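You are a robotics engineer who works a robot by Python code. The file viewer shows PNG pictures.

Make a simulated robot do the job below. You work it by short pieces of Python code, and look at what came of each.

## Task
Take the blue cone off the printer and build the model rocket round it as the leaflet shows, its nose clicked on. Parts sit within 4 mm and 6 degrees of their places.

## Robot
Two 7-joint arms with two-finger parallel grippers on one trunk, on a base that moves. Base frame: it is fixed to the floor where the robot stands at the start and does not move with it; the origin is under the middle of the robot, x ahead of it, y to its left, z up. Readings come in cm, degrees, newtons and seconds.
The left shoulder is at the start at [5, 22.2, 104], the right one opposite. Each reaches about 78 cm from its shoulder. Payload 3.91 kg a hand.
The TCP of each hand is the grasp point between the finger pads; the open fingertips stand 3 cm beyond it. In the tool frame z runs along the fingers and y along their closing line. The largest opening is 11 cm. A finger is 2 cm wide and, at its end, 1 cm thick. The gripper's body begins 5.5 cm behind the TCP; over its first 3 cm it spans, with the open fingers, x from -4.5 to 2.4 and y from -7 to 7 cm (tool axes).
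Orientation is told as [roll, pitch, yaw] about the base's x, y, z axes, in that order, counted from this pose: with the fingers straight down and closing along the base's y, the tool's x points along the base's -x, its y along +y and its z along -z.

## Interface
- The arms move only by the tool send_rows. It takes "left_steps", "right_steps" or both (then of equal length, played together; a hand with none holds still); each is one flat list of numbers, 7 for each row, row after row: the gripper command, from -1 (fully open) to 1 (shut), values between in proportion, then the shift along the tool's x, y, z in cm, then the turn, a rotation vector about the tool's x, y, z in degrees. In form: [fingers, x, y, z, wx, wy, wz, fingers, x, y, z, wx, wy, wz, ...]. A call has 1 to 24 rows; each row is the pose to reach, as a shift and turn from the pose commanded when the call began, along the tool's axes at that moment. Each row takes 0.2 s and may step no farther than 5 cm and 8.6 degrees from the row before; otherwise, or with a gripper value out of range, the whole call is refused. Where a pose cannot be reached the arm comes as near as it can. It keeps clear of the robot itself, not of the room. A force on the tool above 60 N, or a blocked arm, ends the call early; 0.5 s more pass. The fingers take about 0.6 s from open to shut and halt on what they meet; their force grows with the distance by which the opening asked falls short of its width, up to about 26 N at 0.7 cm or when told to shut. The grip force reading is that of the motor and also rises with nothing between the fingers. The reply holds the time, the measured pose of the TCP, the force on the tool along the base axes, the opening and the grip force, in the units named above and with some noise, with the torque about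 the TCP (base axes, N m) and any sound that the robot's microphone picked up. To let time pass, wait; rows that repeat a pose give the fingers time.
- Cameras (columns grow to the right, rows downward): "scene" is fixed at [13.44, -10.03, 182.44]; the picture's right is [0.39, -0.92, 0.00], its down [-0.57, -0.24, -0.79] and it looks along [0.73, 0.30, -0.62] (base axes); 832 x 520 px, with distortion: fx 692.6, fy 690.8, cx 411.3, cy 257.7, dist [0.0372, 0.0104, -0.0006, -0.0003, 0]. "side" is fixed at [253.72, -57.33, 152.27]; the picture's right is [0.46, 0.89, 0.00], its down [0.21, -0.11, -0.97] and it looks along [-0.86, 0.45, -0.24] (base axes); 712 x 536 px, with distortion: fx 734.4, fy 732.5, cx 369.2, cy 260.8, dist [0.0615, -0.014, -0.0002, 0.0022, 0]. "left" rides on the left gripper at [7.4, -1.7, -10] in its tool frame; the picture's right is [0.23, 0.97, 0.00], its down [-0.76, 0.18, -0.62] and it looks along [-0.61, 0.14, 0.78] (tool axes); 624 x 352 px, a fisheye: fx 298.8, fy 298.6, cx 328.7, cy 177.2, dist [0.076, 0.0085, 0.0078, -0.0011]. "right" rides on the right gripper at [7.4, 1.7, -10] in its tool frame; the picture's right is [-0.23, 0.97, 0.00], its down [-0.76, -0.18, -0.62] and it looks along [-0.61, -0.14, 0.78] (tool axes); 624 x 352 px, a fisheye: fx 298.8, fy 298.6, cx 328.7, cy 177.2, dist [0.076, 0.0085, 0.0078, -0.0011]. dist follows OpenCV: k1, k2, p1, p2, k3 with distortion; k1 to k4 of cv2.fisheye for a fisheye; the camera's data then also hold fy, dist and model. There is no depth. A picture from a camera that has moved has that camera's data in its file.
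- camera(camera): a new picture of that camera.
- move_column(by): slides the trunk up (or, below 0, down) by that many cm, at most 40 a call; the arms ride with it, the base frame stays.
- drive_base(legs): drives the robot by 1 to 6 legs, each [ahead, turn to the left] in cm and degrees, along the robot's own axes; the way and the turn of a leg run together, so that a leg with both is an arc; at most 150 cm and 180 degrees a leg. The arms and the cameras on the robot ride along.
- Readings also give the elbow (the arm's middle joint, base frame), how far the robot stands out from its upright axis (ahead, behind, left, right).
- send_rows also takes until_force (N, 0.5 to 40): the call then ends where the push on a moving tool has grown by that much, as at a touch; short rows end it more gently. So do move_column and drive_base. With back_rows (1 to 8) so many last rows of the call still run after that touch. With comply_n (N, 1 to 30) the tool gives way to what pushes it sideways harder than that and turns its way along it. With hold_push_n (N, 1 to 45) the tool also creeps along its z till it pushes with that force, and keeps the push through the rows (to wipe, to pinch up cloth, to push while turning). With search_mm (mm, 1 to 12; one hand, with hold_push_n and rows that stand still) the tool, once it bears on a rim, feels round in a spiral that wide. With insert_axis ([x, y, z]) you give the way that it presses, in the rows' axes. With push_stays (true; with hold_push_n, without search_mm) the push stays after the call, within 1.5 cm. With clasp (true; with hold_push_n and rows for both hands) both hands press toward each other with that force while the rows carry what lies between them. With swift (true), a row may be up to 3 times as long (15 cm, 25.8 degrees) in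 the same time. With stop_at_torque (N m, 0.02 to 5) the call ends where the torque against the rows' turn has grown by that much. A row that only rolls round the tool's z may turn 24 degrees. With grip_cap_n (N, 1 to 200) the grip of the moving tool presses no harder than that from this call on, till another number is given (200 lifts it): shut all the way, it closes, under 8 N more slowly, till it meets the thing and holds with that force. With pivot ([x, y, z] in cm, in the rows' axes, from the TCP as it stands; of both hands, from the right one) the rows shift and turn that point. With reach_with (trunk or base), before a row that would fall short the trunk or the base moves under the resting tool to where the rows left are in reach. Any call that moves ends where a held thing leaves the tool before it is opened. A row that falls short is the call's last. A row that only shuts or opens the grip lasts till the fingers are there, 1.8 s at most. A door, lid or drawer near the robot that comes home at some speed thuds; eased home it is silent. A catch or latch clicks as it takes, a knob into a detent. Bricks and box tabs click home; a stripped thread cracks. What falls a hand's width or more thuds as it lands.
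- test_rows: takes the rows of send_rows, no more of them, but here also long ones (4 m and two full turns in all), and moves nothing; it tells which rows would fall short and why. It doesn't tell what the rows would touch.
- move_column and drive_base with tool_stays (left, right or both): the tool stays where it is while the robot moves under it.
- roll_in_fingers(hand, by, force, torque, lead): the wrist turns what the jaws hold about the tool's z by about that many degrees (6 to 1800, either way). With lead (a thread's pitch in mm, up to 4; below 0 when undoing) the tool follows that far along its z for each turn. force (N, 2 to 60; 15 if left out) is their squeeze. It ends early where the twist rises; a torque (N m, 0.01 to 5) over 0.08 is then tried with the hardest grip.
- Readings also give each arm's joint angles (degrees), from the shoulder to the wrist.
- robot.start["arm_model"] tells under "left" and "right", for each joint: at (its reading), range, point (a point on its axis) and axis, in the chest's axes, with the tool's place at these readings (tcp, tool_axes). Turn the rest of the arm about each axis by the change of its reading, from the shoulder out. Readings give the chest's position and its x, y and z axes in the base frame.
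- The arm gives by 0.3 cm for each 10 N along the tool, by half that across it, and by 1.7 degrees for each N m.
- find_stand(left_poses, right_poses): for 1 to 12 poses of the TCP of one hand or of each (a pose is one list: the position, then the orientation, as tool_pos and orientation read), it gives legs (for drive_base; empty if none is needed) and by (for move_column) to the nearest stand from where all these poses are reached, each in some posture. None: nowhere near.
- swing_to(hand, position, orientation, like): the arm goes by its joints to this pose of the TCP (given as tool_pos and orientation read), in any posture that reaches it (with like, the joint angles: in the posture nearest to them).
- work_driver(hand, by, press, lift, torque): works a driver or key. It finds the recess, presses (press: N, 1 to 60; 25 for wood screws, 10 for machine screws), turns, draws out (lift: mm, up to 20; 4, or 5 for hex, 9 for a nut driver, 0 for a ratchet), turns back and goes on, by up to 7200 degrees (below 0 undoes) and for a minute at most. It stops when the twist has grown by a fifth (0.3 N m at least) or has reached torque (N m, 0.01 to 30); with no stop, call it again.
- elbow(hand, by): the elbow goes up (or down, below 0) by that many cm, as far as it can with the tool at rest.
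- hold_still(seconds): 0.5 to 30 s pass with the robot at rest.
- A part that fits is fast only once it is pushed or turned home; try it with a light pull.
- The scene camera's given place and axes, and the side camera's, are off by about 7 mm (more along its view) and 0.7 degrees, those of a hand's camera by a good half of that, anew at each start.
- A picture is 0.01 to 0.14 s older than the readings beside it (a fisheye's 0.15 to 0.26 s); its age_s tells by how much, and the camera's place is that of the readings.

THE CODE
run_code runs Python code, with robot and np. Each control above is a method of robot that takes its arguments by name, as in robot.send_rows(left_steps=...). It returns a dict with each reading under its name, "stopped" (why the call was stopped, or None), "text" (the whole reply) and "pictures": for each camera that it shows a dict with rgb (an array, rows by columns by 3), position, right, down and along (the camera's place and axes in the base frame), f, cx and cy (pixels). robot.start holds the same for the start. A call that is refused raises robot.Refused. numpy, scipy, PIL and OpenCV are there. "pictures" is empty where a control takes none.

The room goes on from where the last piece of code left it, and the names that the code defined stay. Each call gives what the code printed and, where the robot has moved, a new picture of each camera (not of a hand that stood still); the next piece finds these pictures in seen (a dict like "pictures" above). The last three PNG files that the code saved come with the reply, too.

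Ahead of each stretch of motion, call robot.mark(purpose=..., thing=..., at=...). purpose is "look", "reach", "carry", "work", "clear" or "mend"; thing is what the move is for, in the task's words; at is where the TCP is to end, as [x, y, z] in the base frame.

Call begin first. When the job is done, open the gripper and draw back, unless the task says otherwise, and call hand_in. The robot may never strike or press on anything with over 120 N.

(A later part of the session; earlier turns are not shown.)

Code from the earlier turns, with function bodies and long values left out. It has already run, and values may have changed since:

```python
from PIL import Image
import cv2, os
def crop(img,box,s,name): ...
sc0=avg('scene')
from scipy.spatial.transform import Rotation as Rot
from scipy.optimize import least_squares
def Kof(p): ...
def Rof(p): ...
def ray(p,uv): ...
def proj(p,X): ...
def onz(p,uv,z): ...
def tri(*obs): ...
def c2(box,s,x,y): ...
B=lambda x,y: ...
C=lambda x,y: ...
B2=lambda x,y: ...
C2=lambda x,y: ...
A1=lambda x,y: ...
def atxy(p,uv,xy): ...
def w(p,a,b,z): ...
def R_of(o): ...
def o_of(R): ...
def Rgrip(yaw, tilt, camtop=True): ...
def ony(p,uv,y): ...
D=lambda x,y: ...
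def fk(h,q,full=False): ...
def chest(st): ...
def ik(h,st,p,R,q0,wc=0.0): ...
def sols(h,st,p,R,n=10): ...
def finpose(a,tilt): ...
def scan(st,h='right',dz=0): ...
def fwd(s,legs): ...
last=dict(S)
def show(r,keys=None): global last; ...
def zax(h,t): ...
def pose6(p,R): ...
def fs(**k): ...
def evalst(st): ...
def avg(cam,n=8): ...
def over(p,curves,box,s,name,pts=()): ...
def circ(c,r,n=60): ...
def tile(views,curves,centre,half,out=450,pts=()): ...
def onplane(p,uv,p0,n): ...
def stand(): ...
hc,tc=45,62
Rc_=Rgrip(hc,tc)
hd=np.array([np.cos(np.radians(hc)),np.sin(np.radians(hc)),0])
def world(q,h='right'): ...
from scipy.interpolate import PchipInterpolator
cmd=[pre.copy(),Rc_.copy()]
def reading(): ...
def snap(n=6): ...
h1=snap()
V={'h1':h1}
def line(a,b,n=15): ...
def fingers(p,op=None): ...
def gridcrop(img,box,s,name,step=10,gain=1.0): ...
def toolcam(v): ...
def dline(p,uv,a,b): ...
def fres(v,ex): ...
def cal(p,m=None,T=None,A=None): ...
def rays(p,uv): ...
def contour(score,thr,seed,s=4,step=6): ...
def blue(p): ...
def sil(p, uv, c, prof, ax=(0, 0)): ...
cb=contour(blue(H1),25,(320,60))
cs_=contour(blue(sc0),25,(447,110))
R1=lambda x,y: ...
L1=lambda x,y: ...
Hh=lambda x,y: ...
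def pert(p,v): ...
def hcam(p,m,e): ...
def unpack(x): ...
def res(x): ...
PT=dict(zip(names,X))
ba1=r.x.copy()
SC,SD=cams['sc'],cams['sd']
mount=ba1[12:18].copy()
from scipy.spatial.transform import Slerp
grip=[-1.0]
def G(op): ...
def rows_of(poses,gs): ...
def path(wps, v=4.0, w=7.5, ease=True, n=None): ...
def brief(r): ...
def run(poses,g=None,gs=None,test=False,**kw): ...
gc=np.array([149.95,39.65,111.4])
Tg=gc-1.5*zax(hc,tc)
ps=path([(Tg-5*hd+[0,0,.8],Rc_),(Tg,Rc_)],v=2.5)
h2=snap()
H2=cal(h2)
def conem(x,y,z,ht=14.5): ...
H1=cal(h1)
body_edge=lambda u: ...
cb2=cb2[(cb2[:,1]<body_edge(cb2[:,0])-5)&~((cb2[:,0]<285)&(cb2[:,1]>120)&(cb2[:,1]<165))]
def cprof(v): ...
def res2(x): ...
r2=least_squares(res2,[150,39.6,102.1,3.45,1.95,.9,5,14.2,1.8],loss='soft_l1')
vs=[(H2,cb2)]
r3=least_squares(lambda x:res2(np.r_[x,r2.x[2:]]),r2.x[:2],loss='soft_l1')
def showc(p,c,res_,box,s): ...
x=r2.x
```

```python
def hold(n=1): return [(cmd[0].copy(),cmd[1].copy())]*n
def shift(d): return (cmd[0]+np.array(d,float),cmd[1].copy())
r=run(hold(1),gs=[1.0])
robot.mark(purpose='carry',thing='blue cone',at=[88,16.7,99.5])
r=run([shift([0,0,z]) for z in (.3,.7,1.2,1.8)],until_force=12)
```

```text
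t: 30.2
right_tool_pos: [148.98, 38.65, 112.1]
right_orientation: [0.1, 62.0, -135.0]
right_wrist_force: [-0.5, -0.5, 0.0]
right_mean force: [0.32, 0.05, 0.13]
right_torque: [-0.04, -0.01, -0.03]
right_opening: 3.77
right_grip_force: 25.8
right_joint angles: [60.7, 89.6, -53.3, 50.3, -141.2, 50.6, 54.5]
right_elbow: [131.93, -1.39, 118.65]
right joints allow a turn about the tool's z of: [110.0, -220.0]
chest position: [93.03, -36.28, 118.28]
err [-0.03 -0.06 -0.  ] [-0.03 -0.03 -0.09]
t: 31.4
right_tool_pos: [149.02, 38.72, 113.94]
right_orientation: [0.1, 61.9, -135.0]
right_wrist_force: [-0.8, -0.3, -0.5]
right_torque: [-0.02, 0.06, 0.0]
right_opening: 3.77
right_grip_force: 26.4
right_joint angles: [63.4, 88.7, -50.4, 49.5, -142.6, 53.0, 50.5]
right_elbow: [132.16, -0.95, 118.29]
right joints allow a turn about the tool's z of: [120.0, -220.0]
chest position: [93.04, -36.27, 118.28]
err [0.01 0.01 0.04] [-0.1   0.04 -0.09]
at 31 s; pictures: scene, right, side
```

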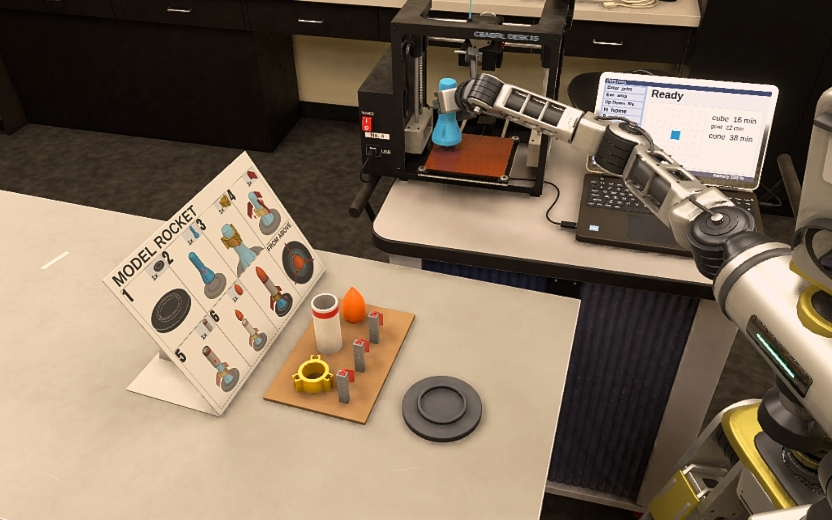

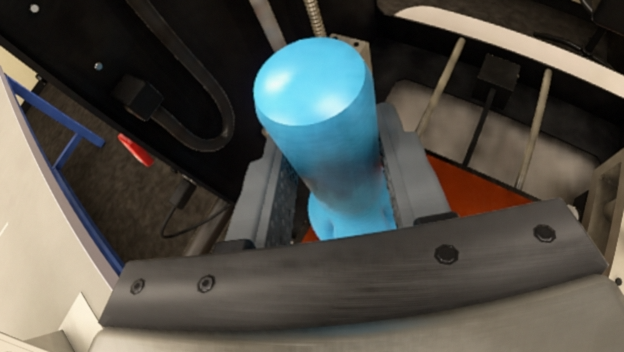

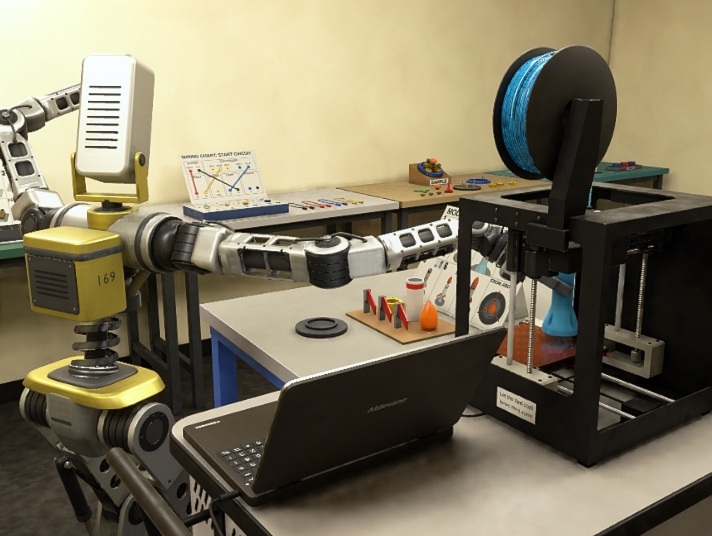

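```python
pad=PT['pad'][:2].copy()
cb_t=Rc_.T@(np.array([149.75,39.5,102.1])-Tg); cb_t[1]=0; print(cb_t)
def conepose(b,h): R=Rgrip(h,tc); return np.array(b,float)-R@cb_t,R
wps=[conepose([142,31.8,104.3],45),conepose([136,27,104.5],62),conepose([126,23,104],100),conepose([108,19,101],152),conepose([92,17.2,96],176),conepose([*pad,91.6],180)]
ps=path(wps,v=4.0,w=8.0); run(ps[:24],test=True); print(len(ps))
```

```text
[-8.33  0.    5.65]
24 every row is in reach
24
at 31 s; pictures: scene, side
```

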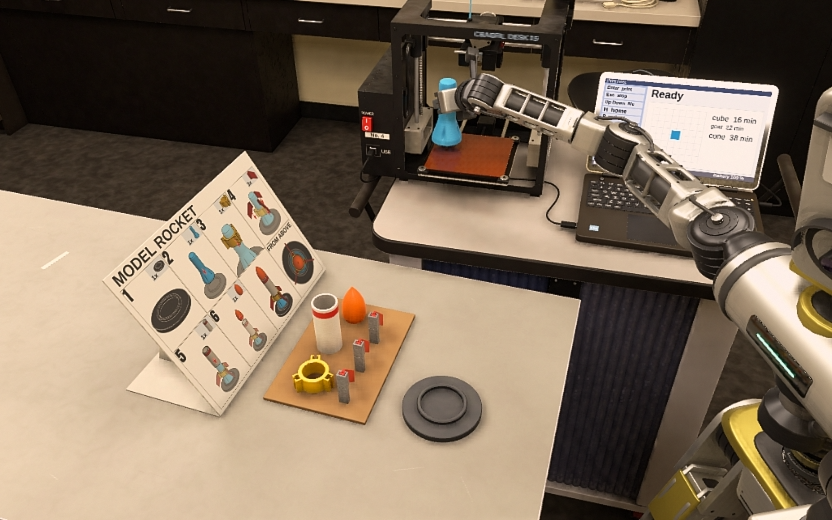

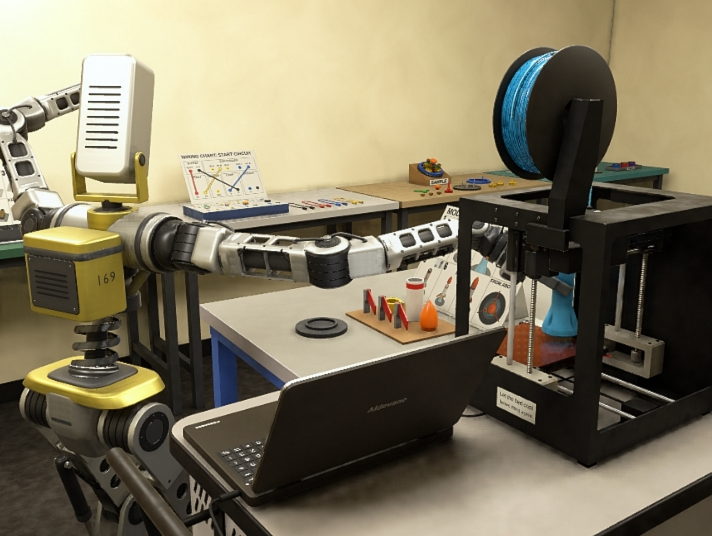

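```python
r=run(ps)
h3=snap(); V['h3']=h3; H3=cal(h3)
def fixed(name,n=6):
    p=avg(name,n); c=SC if name=='scene' else SD
    return dict(c,rgb=p['rgb'])
s3=fixed('scene'); d3=fixed('side')
def padm(p=None,z=89.64):
    p=pad if p is None else p; return [circ((*p,z-.6),6.85,90),circ((*p,z),4.25),circ((*p,z),3.72)]
b=H3['T']+H3['A']@cb_t; print(b)
over(H3,padm()+[circ(b+[0,0,.9],3.42)],np.array([200,60,520,280]),4.5,'a.png')
Image.fromarray(tile([s3,d3],padm()+[circ(b,3.42)],(*pad,93),10,out=700)).save('b.png')
```

```text
t: 35.3
right_tool_pos: [113.05, 18.9, 111.81]
right_orientation: [0.1, 62.0, -38.8]
right_wrist_force: [0.6, 0.6, 0.4]
right_torque: [0.02, 0.02, 0.01]
right_opening: 0.0
right_grip_force: 20.5
right_joint angles: [86.6, 123.5, -82.4, 118.7, -53.3, 37.6, -37.8]
right_elbow: [138.57, -17.85, 118.95]
right joints allow a turn about the tool's z of: [300.0, -140.0]
chest position: [93.12, -36.37, 117.97]
heard: thud
stopped in row 18 (right hand): the held thing left the tool; the commanded pose is now the measured one
[112.22  19.58 101.81]
at 36 s; pictures: scene, right, side, a.png, b.png
```

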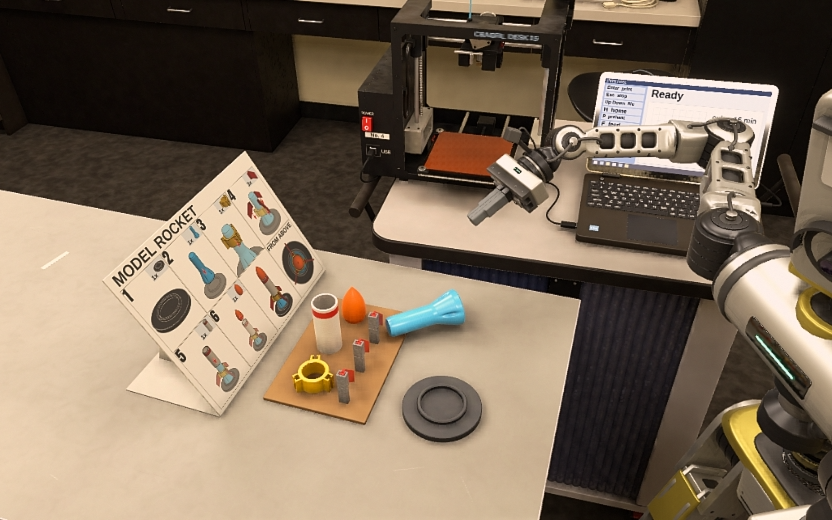

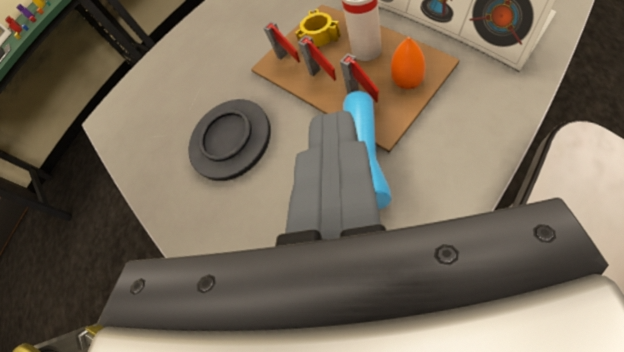

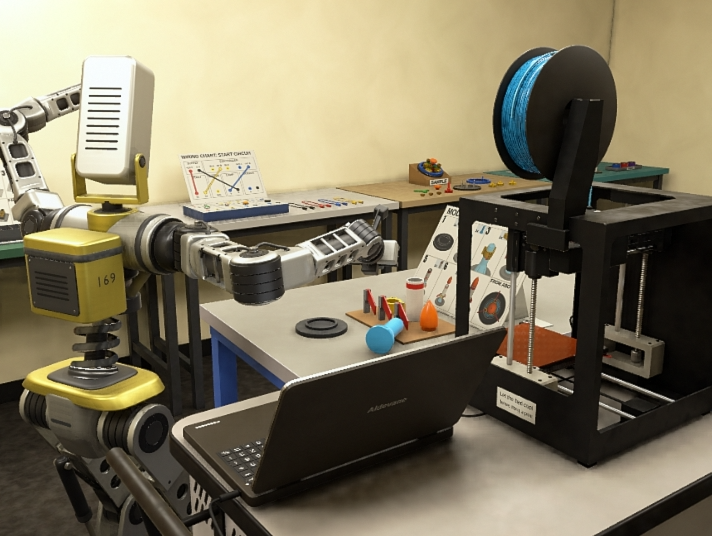

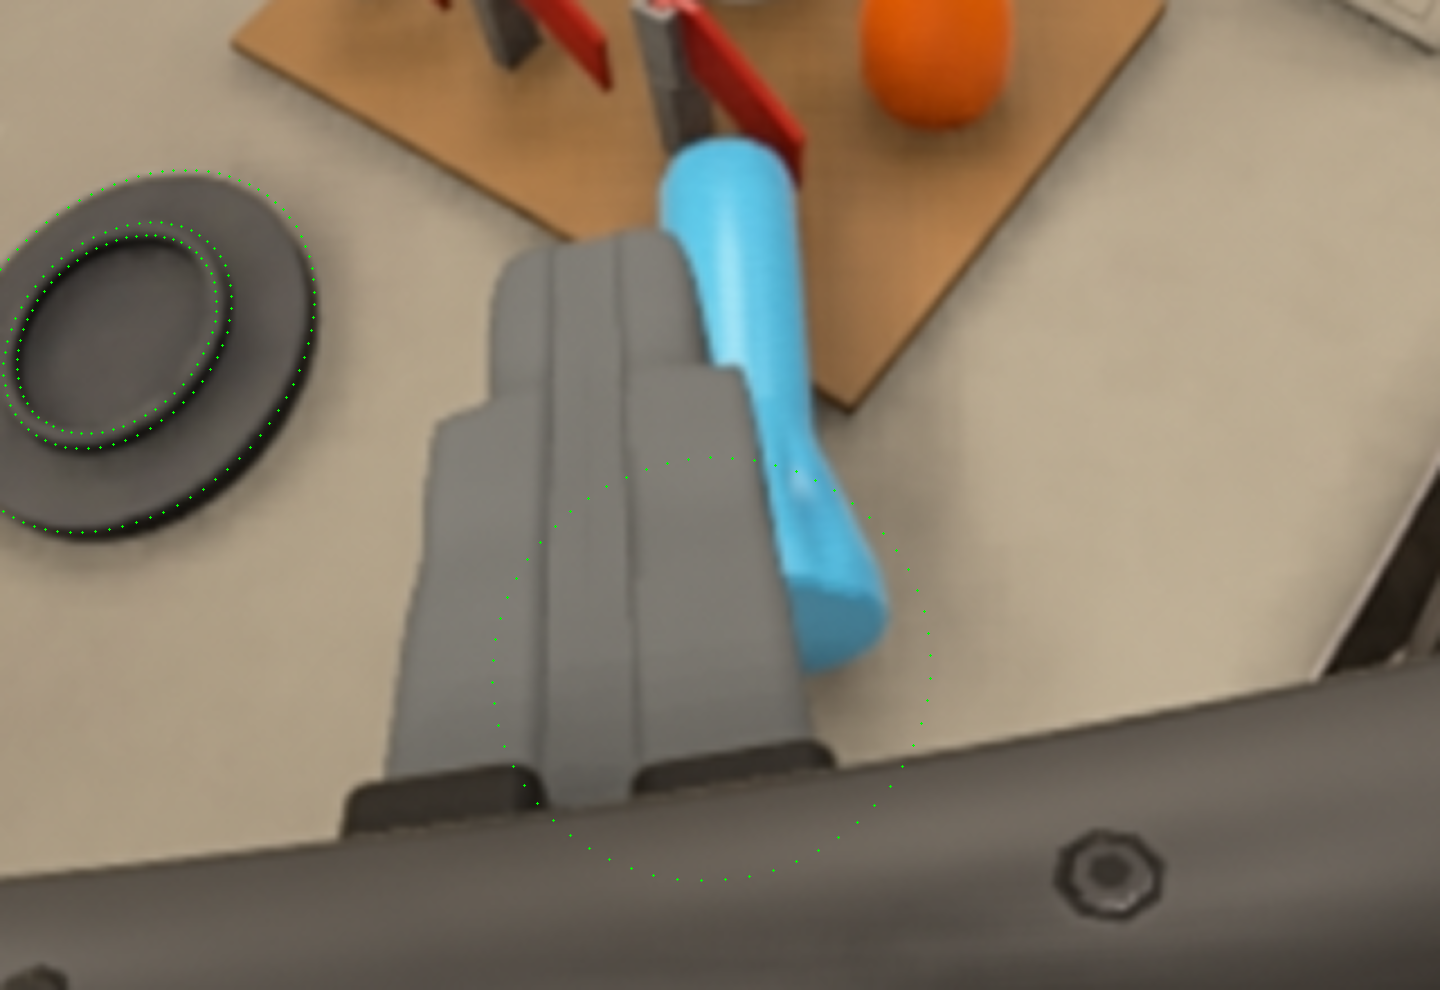

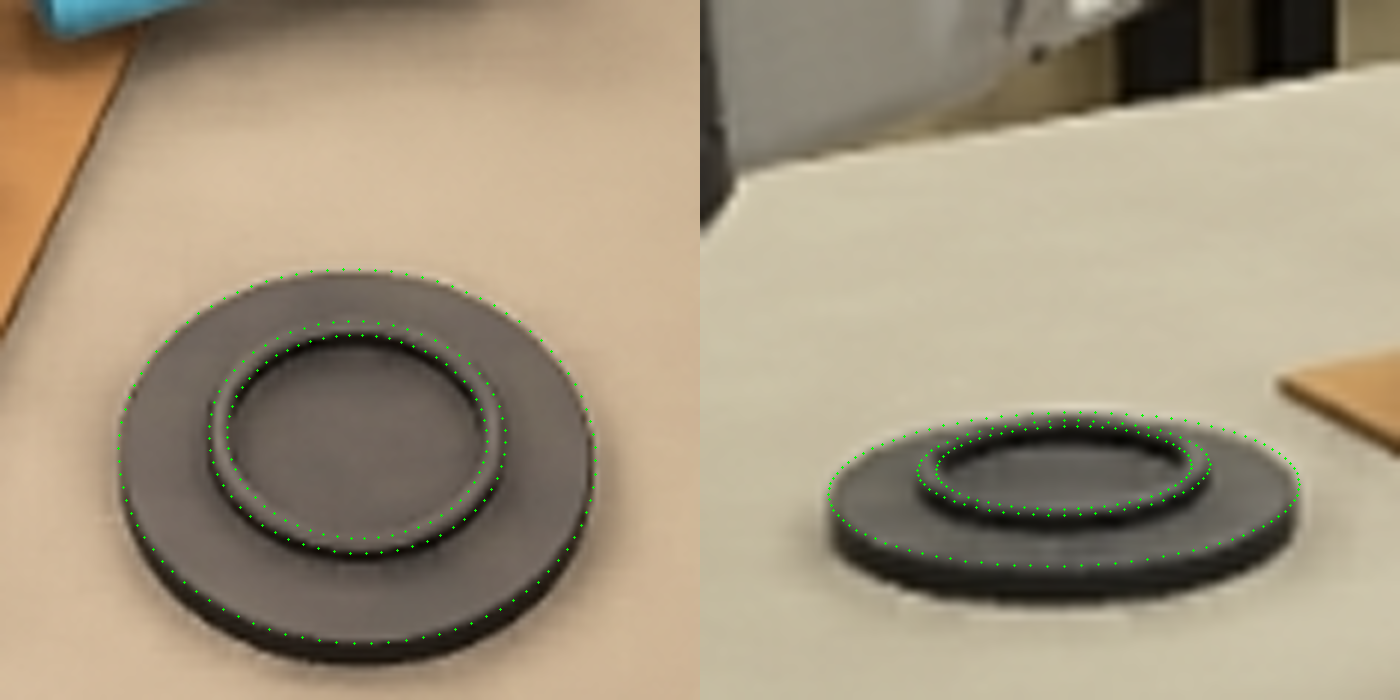

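```python
s4=fixed('scene'); d4=fixed('side'); h4=snap(); H4=cal(h4)
print(np.abs(s4['rgb'].astype(int)-s3['rgb'])[280:350,380:480].max())
a=np.hstack([cv2.resize(p['rgb'][270:430,280:490],None,fx=3.6,fy=3.6,interpolation=cv2.INTER_CUBIC) for p in (sc0,s4)]); Image.fromarray(a).save('a.png')
c1=contour(blue(s4),15,(440,312)); c2_=contour(blue(d4),30,(380,340)); c3=contour(blue(H4),30,(364,115))
# drop the part hidden by the fingers
edge_f=lambda v: np.interp(v,[105,111,116,140,141,160,190,215],[330,348,354,359,366,370,376,380])
c3=c3[(c3[:,1]<108)|(c3[:,0]>edge_f(c3[:,1])+2.5)]
def axisR(h,e):
    h,e=np.radians([h,e]); z=np.array([np.cos(h)*np.cos(e),np.sin(h)*np.cos(e),np.sin(e)]); y=np.array([-np.sin(h),np.cos(h),0]); return np.c_[np.cross(y,z),y,z]
def silR(p,uv,c,Ra,prof):
    d=rays(p,uv)@Ra; o=(p['position']-c)@Ra; prof=np.array(prof,float)
    zz=np.concatenate([np.linspace(prof[i,0],prof[i+1,0],20) for i in range(len(prof)-1)]); rr=np.concatenate([np.linspace(prof[i,1],prof[i+1,1],20) for i in range(len(prof)-1)])
    a=np.linspace(0,2*np.pi,72,endpoint=False); out=np.full(len(d),1e9)
    # outline = union of the discs' pictures; signed distance via each disc's polygon
    for z_,r_ in zip(zz[::2].tolist()+[zz[-1]],rr[::2].tolist()+[rr[-1]]):
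        poly=proj(p,np.c_[r_*np.cos(a),r_*np.sin(a),np.full(72,z_)]@Ra.T+c); A_=poly;B_=np.roll(poly,-1,0); E_=B_-A_
        D_=uv[:,None]-A_[None]; t=np.clip((D_*E_).sum(2)/np.maximum((E_*E_).sum(1),1e-9),0,1); dist=np.linalg.norm(D_-t[...,None]*E_,axis=2).min(1)
        cr=E_[None,:,0]*D_[...,1]-E_[None,:,1]*D_[...,0]; ins=(cr>0).all(1)|(cr<0).all(1)
        out=np.minimum(out,np.where(ins,-dist,dist))
    return out
vs=[(s4,c1[::2]),(d4,c2_[::2]),(H4,c3[::2])]
def res(x): return np.concatenate([silR(p,c,x[:3],axisR(x[3],x[4]),cprof(x[5:])) for p,c in vs])
r=least_squares(res,[112,22,91.4,143,-5,3.42,1.92,1,5,14.2,1.75],loss='soft_l1',max_nfev=25,diff_step=1e-4); print(r.x,np.std(r.fun)); ly=r.x.copy()
Ra=axisR(ly[3],ly[4]); cm=[circ((0,0,z_),r_,40)@Ra.T+ly[:3] for z_,r_ in cprof(ly[5:])]; print('top',ly[:3]+Ra[:,2]*ly[9])
Image.fromarray(tile([s4,d4,H4],cm,ly[:3]+Ra[:,2]*7,10,out=520)).save('b.png')
```

```text
26
[110.53  20.9   92.01 136.4   -5.04   3.35   2.02  -0.77   5.66  15.93   1.88] 1.881901651124552
top [99.04 31.84 90.61]
at 36 s; pictures: a.png, b.png
```

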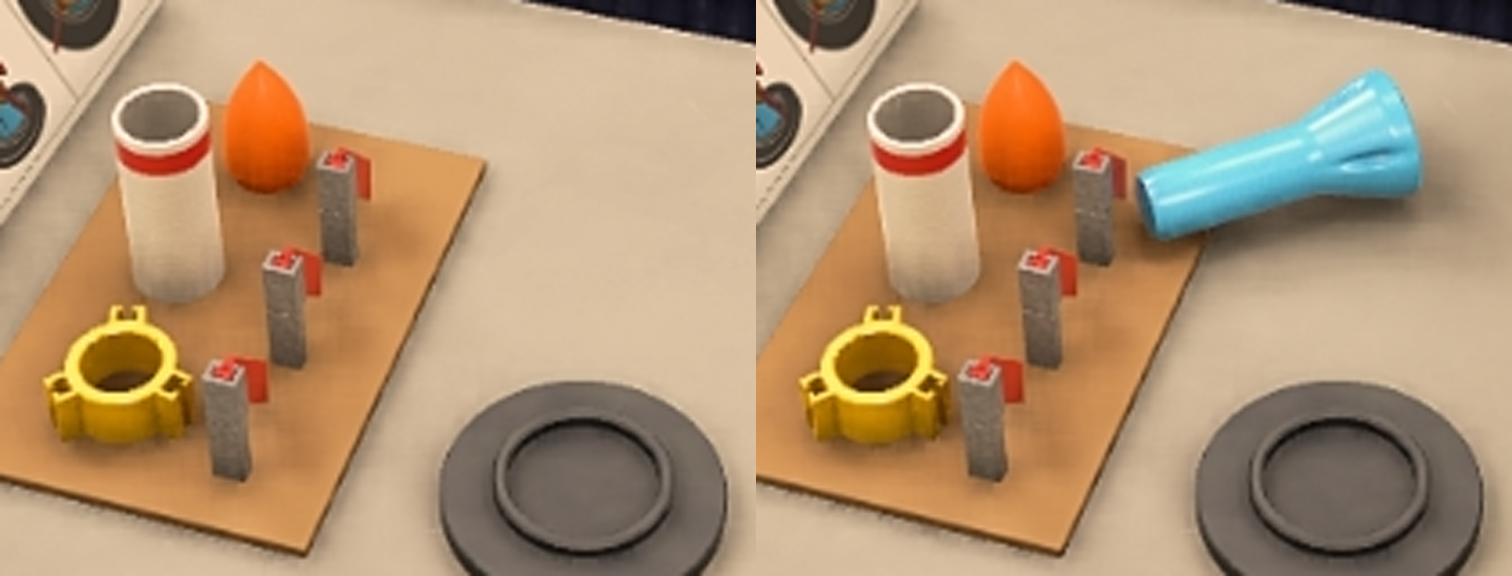

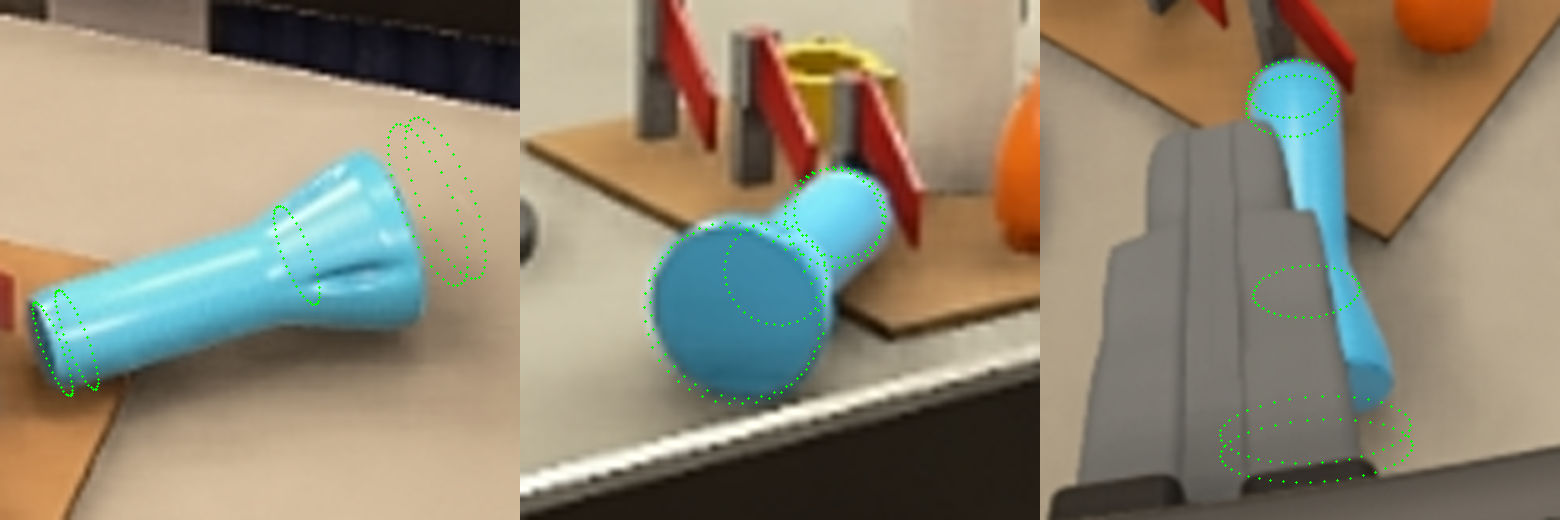

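```python
def sdpoly(uv,poly):
    A_=poly;E_=np.roll(poly,-1,0)-A_; D_=uv[:,None]-A_[None]; t=np.clip((D_*E_).sum(2)/np.maximum((E_*E_).sum(1),1e-9),0,1)
    dist=np.linalg.norm(D_-t[...,None]*E_,axis=2).min(1); cr=E_[None,:,0]*D_[...,1]-E_[None,:,1]*D_[...,0]
    return np.where((cr>=0).all(1)|(cr<=0).all(1),-dist,dist)
def hull(q): return q[cv2.convexHull(q.astype(np.float32),returnPoints=False).ravel()]
def silR(p,uv,c,Ra,prof):
    # in the undistorted plane straight lines stay straight
    d=rays(p,uv); w_=d.mean(0); w_/=np.linalg.norm(w_); e1=np.cross(w_,[0.3,0.5,0.8]); e1/=np.linalg.norm(e1); e2=np.cross(w_,e1)
    pl=lambda D:np.c_[D@e1,D@e2]/(D@w_)[:,None]*p['f']
    u=pl(d); a=np.linspace(0,2*np.pi,64,endpoint=False)
    cs=[pl(np.c_[r_*np.cos(a),r_*np.sin(a),np.full(64,z_)]@Ra.T+c-p['position']) for z_,r_ in prof]
    return np.min([sdpoly(u,hull(np.r_[cs[i],cs[i+1]])) for i in range(len(cs)-1)],0)
vs=[(s4,c1),(d4,c2_),(H4,c3)]
def res(x): return np.r_[np.concatenate([silR(p,c,x[:3],axisR(x[3],x[4]),cprof(x[5:])) for p,c in vs]),(x[7]-.9)/.2]
r=least_squares(res,[109.3,22,91.5,137,-4,3.42,1.92,1,5,14.2,1.75],loss='soft_l1',max_nfev=40); print(r.x,np.std(r.fun)); ly=r.x.copy()
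Ra=axisR(ly[3],ly[4]); cm=[circ((0,0,z_),r_,40)@Ra.T+ly[:3] for z_,r_ in cprof(ly[5:])]; print('top',ly[:3]+Ra[:,2]*ly[9])
Image.fromarray(tile([s4,d4,H4],cm,ly[:3]+Ra[:,2]*7,10,out=520)).save('b.png')
gridcrop(h4['rgb'],(240,0,560,130),5,'a.png',step=20)
```

```text
[108.85  21.83  91.42 133.6   -2.25   3.38   1.89   0.91   5.31  14.13   1.67] 0.364932268759823
top [99.12 32.06 90.87]
at 36 s; pictures: b.png, a.png
```

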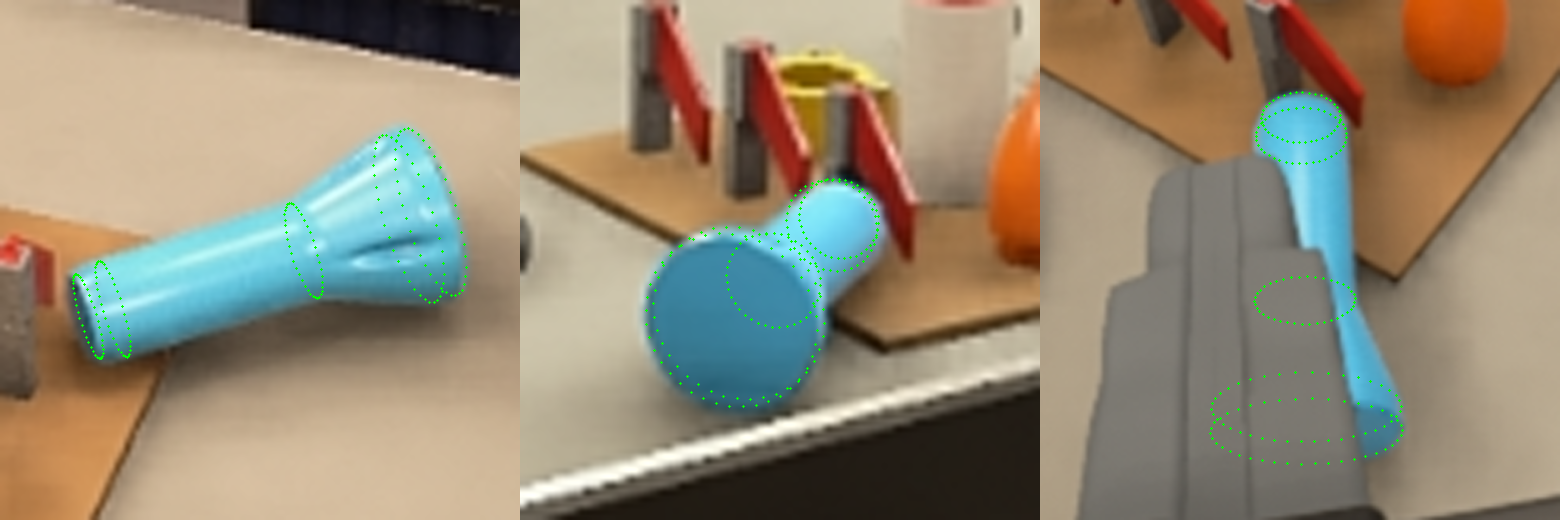

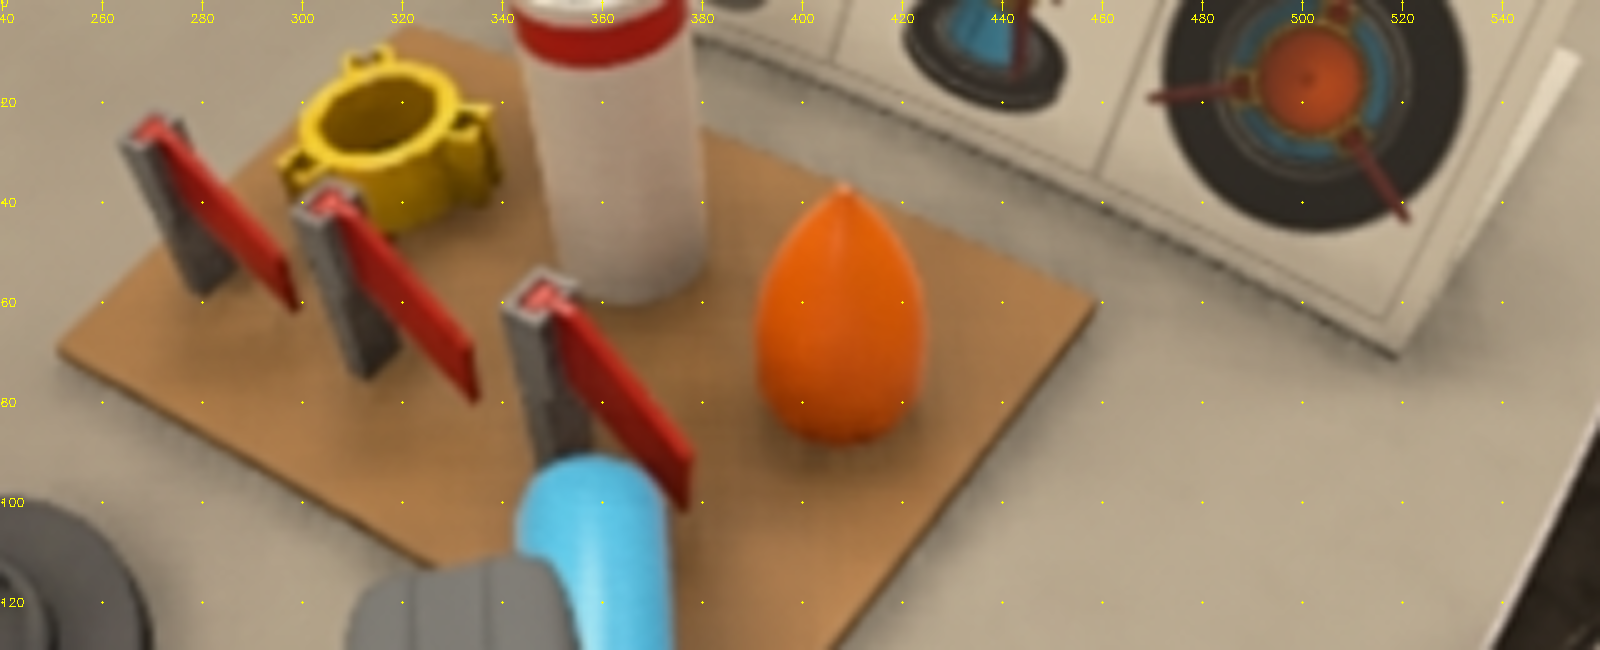

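```python
Ra=axisR(ly[3],ly[4]); gp=ly[:3]+Ra[:,2]*7.6; Rg=Rgrip(ly[3],-12); Tg=gp-0.8*Rg[:,2]; print(gp,Tg)
st=stand(); q=np.array(last['right_joint angles'])
for p_,R_ in ((Tg+[0,0,7],Rg),(Tg,Rg),(Tg+[0,0,10],Rg),([98,20,103],Rgrip(160,35)),([87.4,16.7,99],Rgrip(183,80)),([87.4,16.7,96.7],Rgrip(183,80))):
    q,e,m,el=ik('right',st,p_,R_,q,0.2); print(round(e,2),round(m),q.round(),el.round())
robot.mark(purpose='mend',thing='blue cone',at=[float(v) for v in Tg])
ps=path([(Tg-7.5*Rg[:,2],Rg)],w=8)
t=run(ps,test=True)
if 'every row' in t['text']:
    run(ps,g=G(7.0))
    h5=snap(); V['h5']=h5; H5=cal(h5)
    over(H5,cm+fingers(H5),np.array([130,0,580,300]),3.3,'a.png')
```

```text
[103.62  27.33  91.13] [103.5   27.45  91.91]
0.0 20 [ 100.   58. -108.   68.  -81.   95.   -0.] [119.   8. 121.]
0.0 28 [  90.   57. -106.   66.  -83.   87.   -1.] [118.   8. 118.]
0.0 17 [ 105.   57. -110.   68.  -80.   98.   -1.] [119.   8. 122.]
0.0 32 [ 102.   88. -101.  112.  -81.   57.  -14.] [132.  -1. 118.]
0.0 44 [  45.   76.  -68.  100.   -4.   34. -109.] [128.   2. 112.]
0.0 46 [  41.   73.  -66.   98.   -4.   35. -112.] [128.   2. 111.]
11 every row is in reach
t: 38.1
right_tool_pos: [102.47, 28.71, 99.33]
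right_orientation: [0.1, -12.1, -46.3]
right_wrist_force: [-0.4, -0.8, -0.1]
right_torque: [0.03, 0.01, 0.0]
right_opening: 6.97
right_grip_force: 0.0
right_joint angles: [76.8, 52.8, -65.2, 62.6, -104.5, 110.8, -3.1]
right_elbow: [117.04, 8.73, 113.93]
right joints allow a turn about the tool's z of: [170.0, -170.0]
chest position: [93.1, -36.38, 117.61]
err [0.04 0.13 0.08] [-0.   -0.14  0.12]
at 38 s; pictures: scene, right, side, a.png
```

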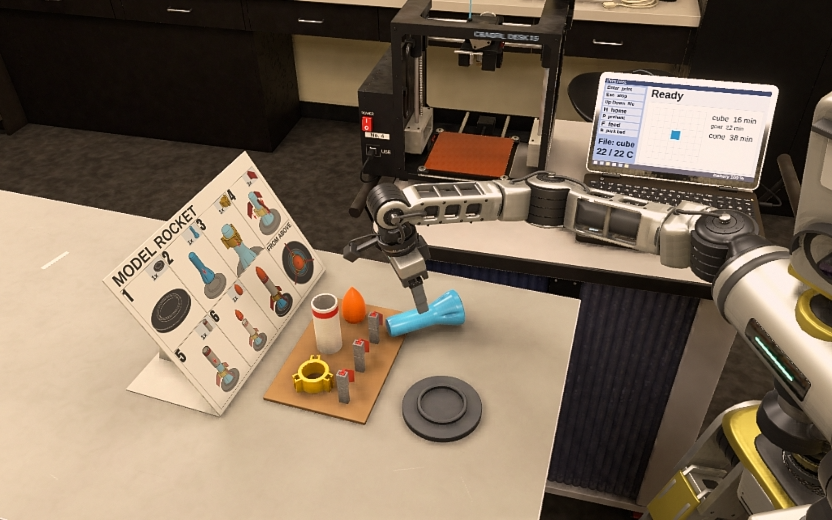

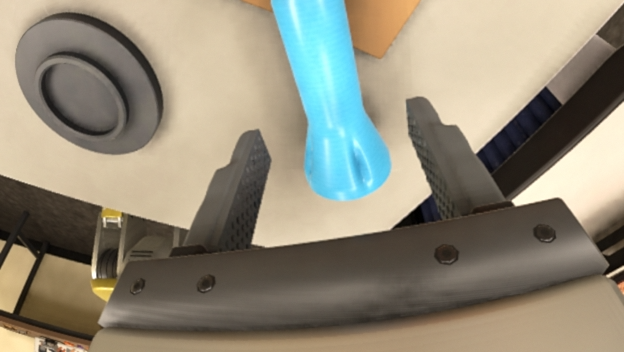

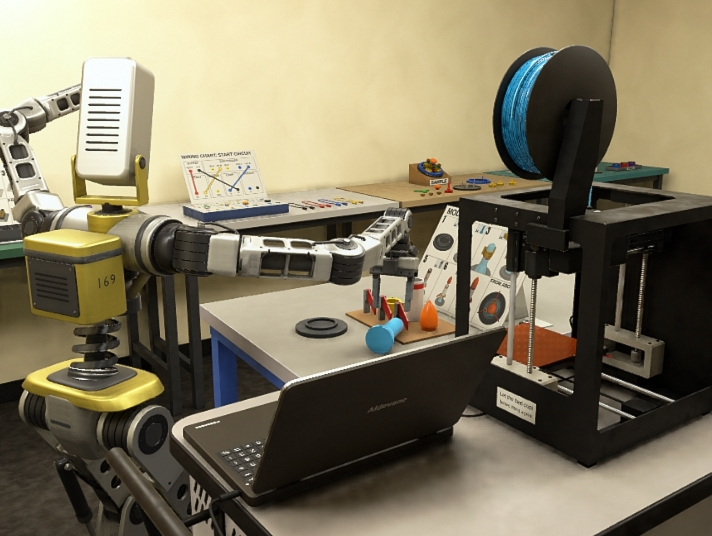

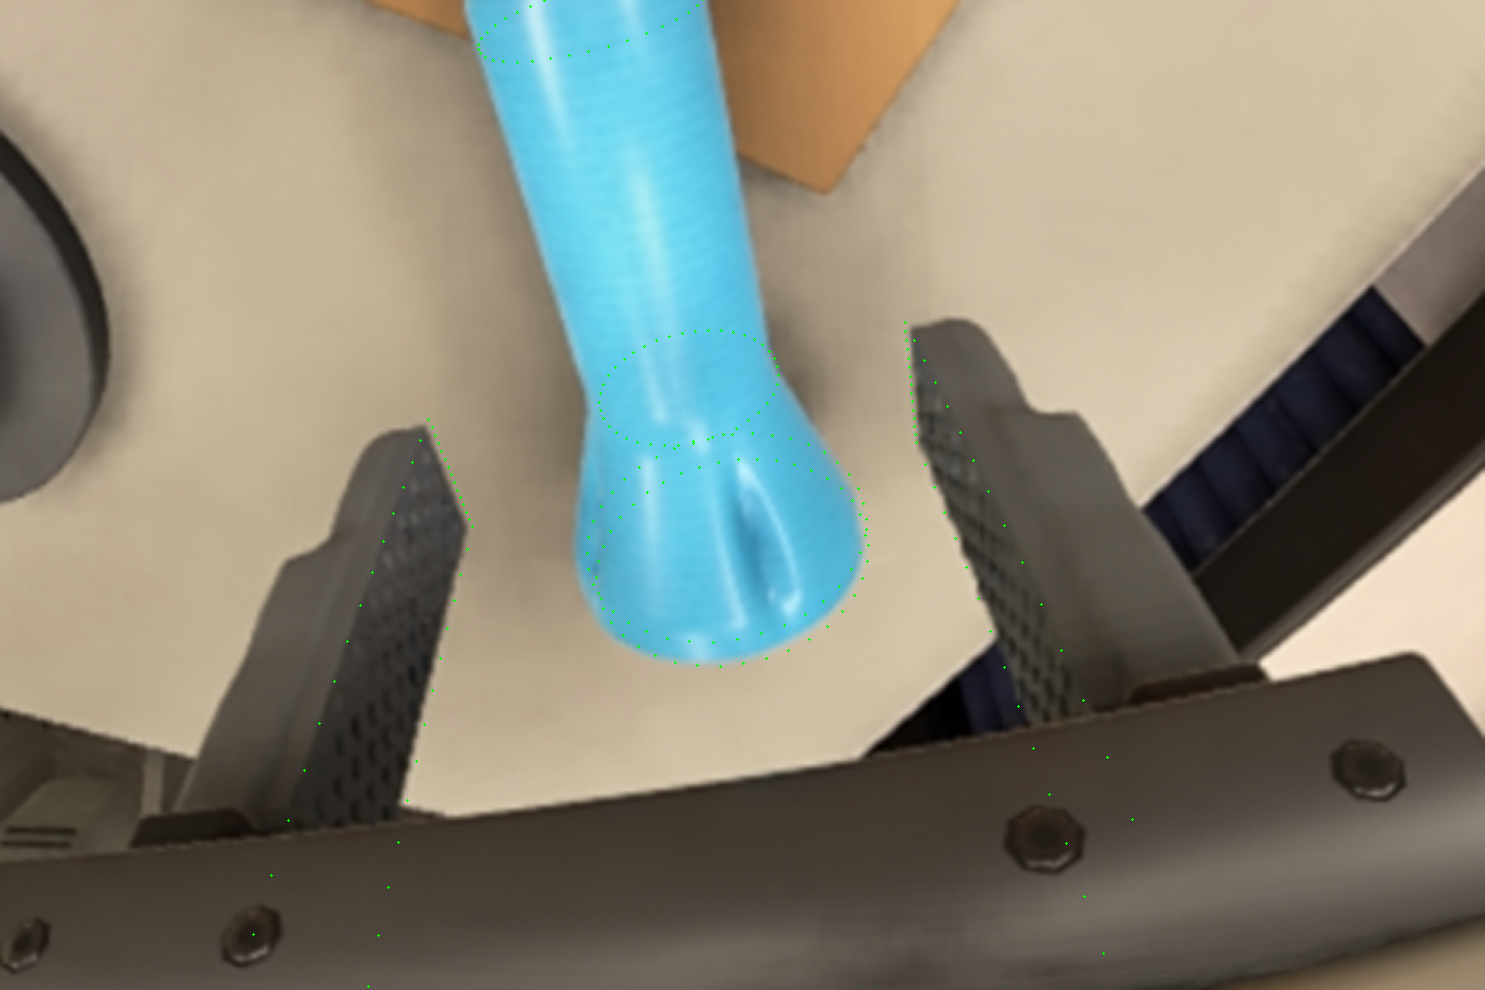

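```python
c5=contour(blue(H5),30,(330,80))
vs=[(s4,c1),(d4,c2_),(H4,c3),(H5,c5)]
r=least_squares(res,ly,loss='soft_l1',max_nfev=40); print(r.x,np.std(r.fun)); ly=r.x.copy()
r5=least_squares(lambda x:np.r_[silR(H5,c5,x[:3],axisR(x[3],x[4]),cprof(ly[5:])),(x[2]-ly[2])/.02,(x[4]-ly[4])/.1],ly[:5],loss='soft_l1'); print(r5.x,np.std(r5.fun))
Ra=axisR(r5.x[3],r5.x[4]); gp=r5.x[:3]+Ra[:,2]*7.6; Rg=Rgrip(r5.x[3],-12); Tg=gp-0.8*Rg[:,2]; print(gp,Tg)
r=run(path([(Tg-1.5*Rg[:,2],Rg)],v=2.5),g=G(5.6))
r=run(path([(Tg,Rg)],v=.6,ease=False),until_force=4)
```

```text
[108.57  21.83  91.42 132.84  -2.29   3.42   1.9    0.88   5.36  13.9    1.74] 0.604391309574477
[108.56  21.81  91.4  132.74  -2.35] 0.3448169803261516
[103.4   27.38  91.09] [103.29  27.5   91.87]
t: 39.2
right_tool_pos: [103.27, 27.84, 93.39]
right_orientation: [-0.1, -12.1, -47.5]
right_wrist_force: [-0.6, 0.4, 0.5]
right_torque: [-0.01, 0.01, 0.0]
right_opening: 5.6
right_grip_force: 0.0
right_joint angles: [69.3, 54.7, -65.8, 65.0, -103.9, 103.4, -1.1]
right_elbow: [118.17, 7.74, 111.93]
right joints allow a turn about the tool's z of: [170.0, -170.0]
chest position: [93.09, -36.38, 117.61]
err [0.19 0.11 0.05] [-0.14  0.   -0.26]
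t: 40.2
right_tool_pos: [103.44, 27.62, 92.07]
right_orientation: [-0.1, -12.1, -47.5]
right_wrist_force: [0.1, -0.3, 0.5]
right_torque: [0.02, -0.01, -0.01]
right_opening: 5.6
right_grip_force: 0.1
right_joint angles: [67.7, 55.0, -66.1, 65.2, -103.9, 101.6, -1.1]
right_elbow: [118.2, 7.71, 111.36]
right joints allow a turn about the tool's z of: [170.0, -170.0]
chest position: [93.09, -36.37, 117.61]
err [0.15 0.12 0.2 ] [-0.14  0.   -0.26]
at 40 s; pictures: scene, right, side
```

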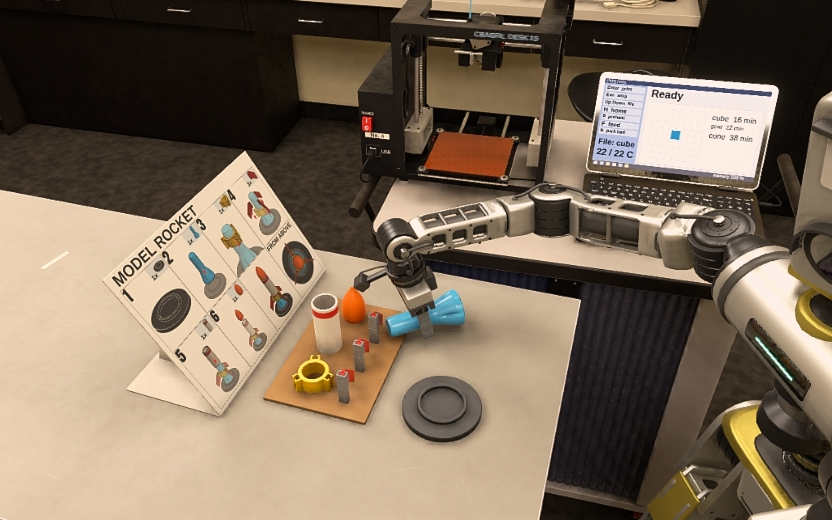

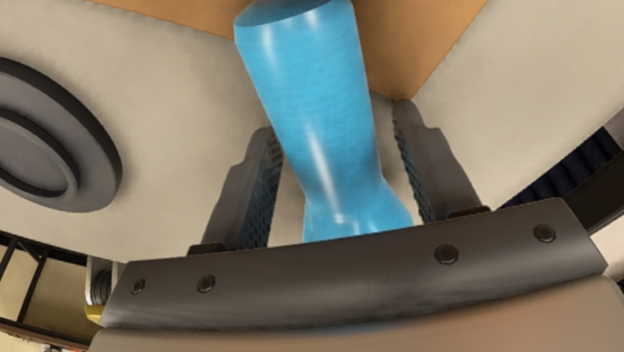

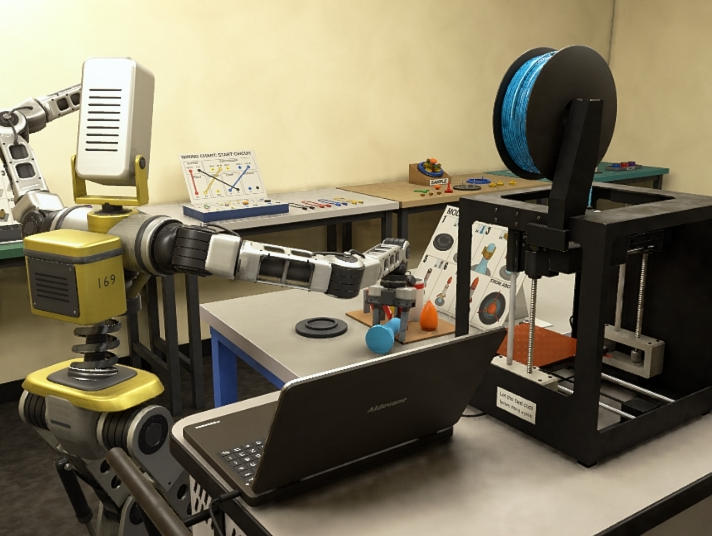

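```python
h6=snap(); V['h6']=h6
r=run(hold(1),gs=[1.0])
h7=snap(); V['h7']=h7
r=run(path([shift([0.3,-0.5,2.5]),shift([0.5,-3,9])],v=2.0))
h8=snap(); V['h8']=h8
def incam(p): return dict(toolcam(mount),rgb=p['rgb'])
Image.fromarray(np.hstack([gridcrop(h['rgb'],(215,0,445,260),3,None,step=20) for h in (h7,h8)])).save('a.png')
```

```text
t: 41.2
right_tool_pos: [103.36, 27.67, 91.98]
right_orientation: [-0.1, -12.1, -47.5]
right_wrist_force: [-0.9, 0.3, -0.6]
right_mean force: [-0.15, 0.21, 0.09]
right_torque: [0.03, 0.01, -0.02]
right_opening: 3.76
right_grip_force: 25.5
right_joint angles: [67.7, 54.9, -66.1, 65.3, -103.9, 101.6, -1.0]
right_elbow: [118.23, 7.61, 111.67]
right joints allow a turn about the tool's z of: [170.0, -170.0]
chest position: [93.09, -36.38, 117.61]
err [0.07 0.17 0.11] [-0.14  0.   -0.26]
t: 42.8
right_tool_pos: [103.79, 24.53, 100.89]
right_orientation: [0.0, -12.1, -47.4]
right_wrist_force: [-0.2, -0.2, -0.3]
right_torque: [0.0, 0.0, 0.0]
right_opening: 3.76
right_grip_force: 26.0
right_joint angles: [77.7, 62.0, -68.9, 78.4, -96.4, 110.8, 6.4]
right_elbow: [121.46, 7.08, 115.34]
right joints allow a turn about the tool's z of: [160.0, -170.0]
chest position: [93.0, -36.32, 117.83]
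err [-0.    0.03  0.02] [-0.07 -0.07 -0.14]
at 43 s; pictures: scene, right, side, a.png
```

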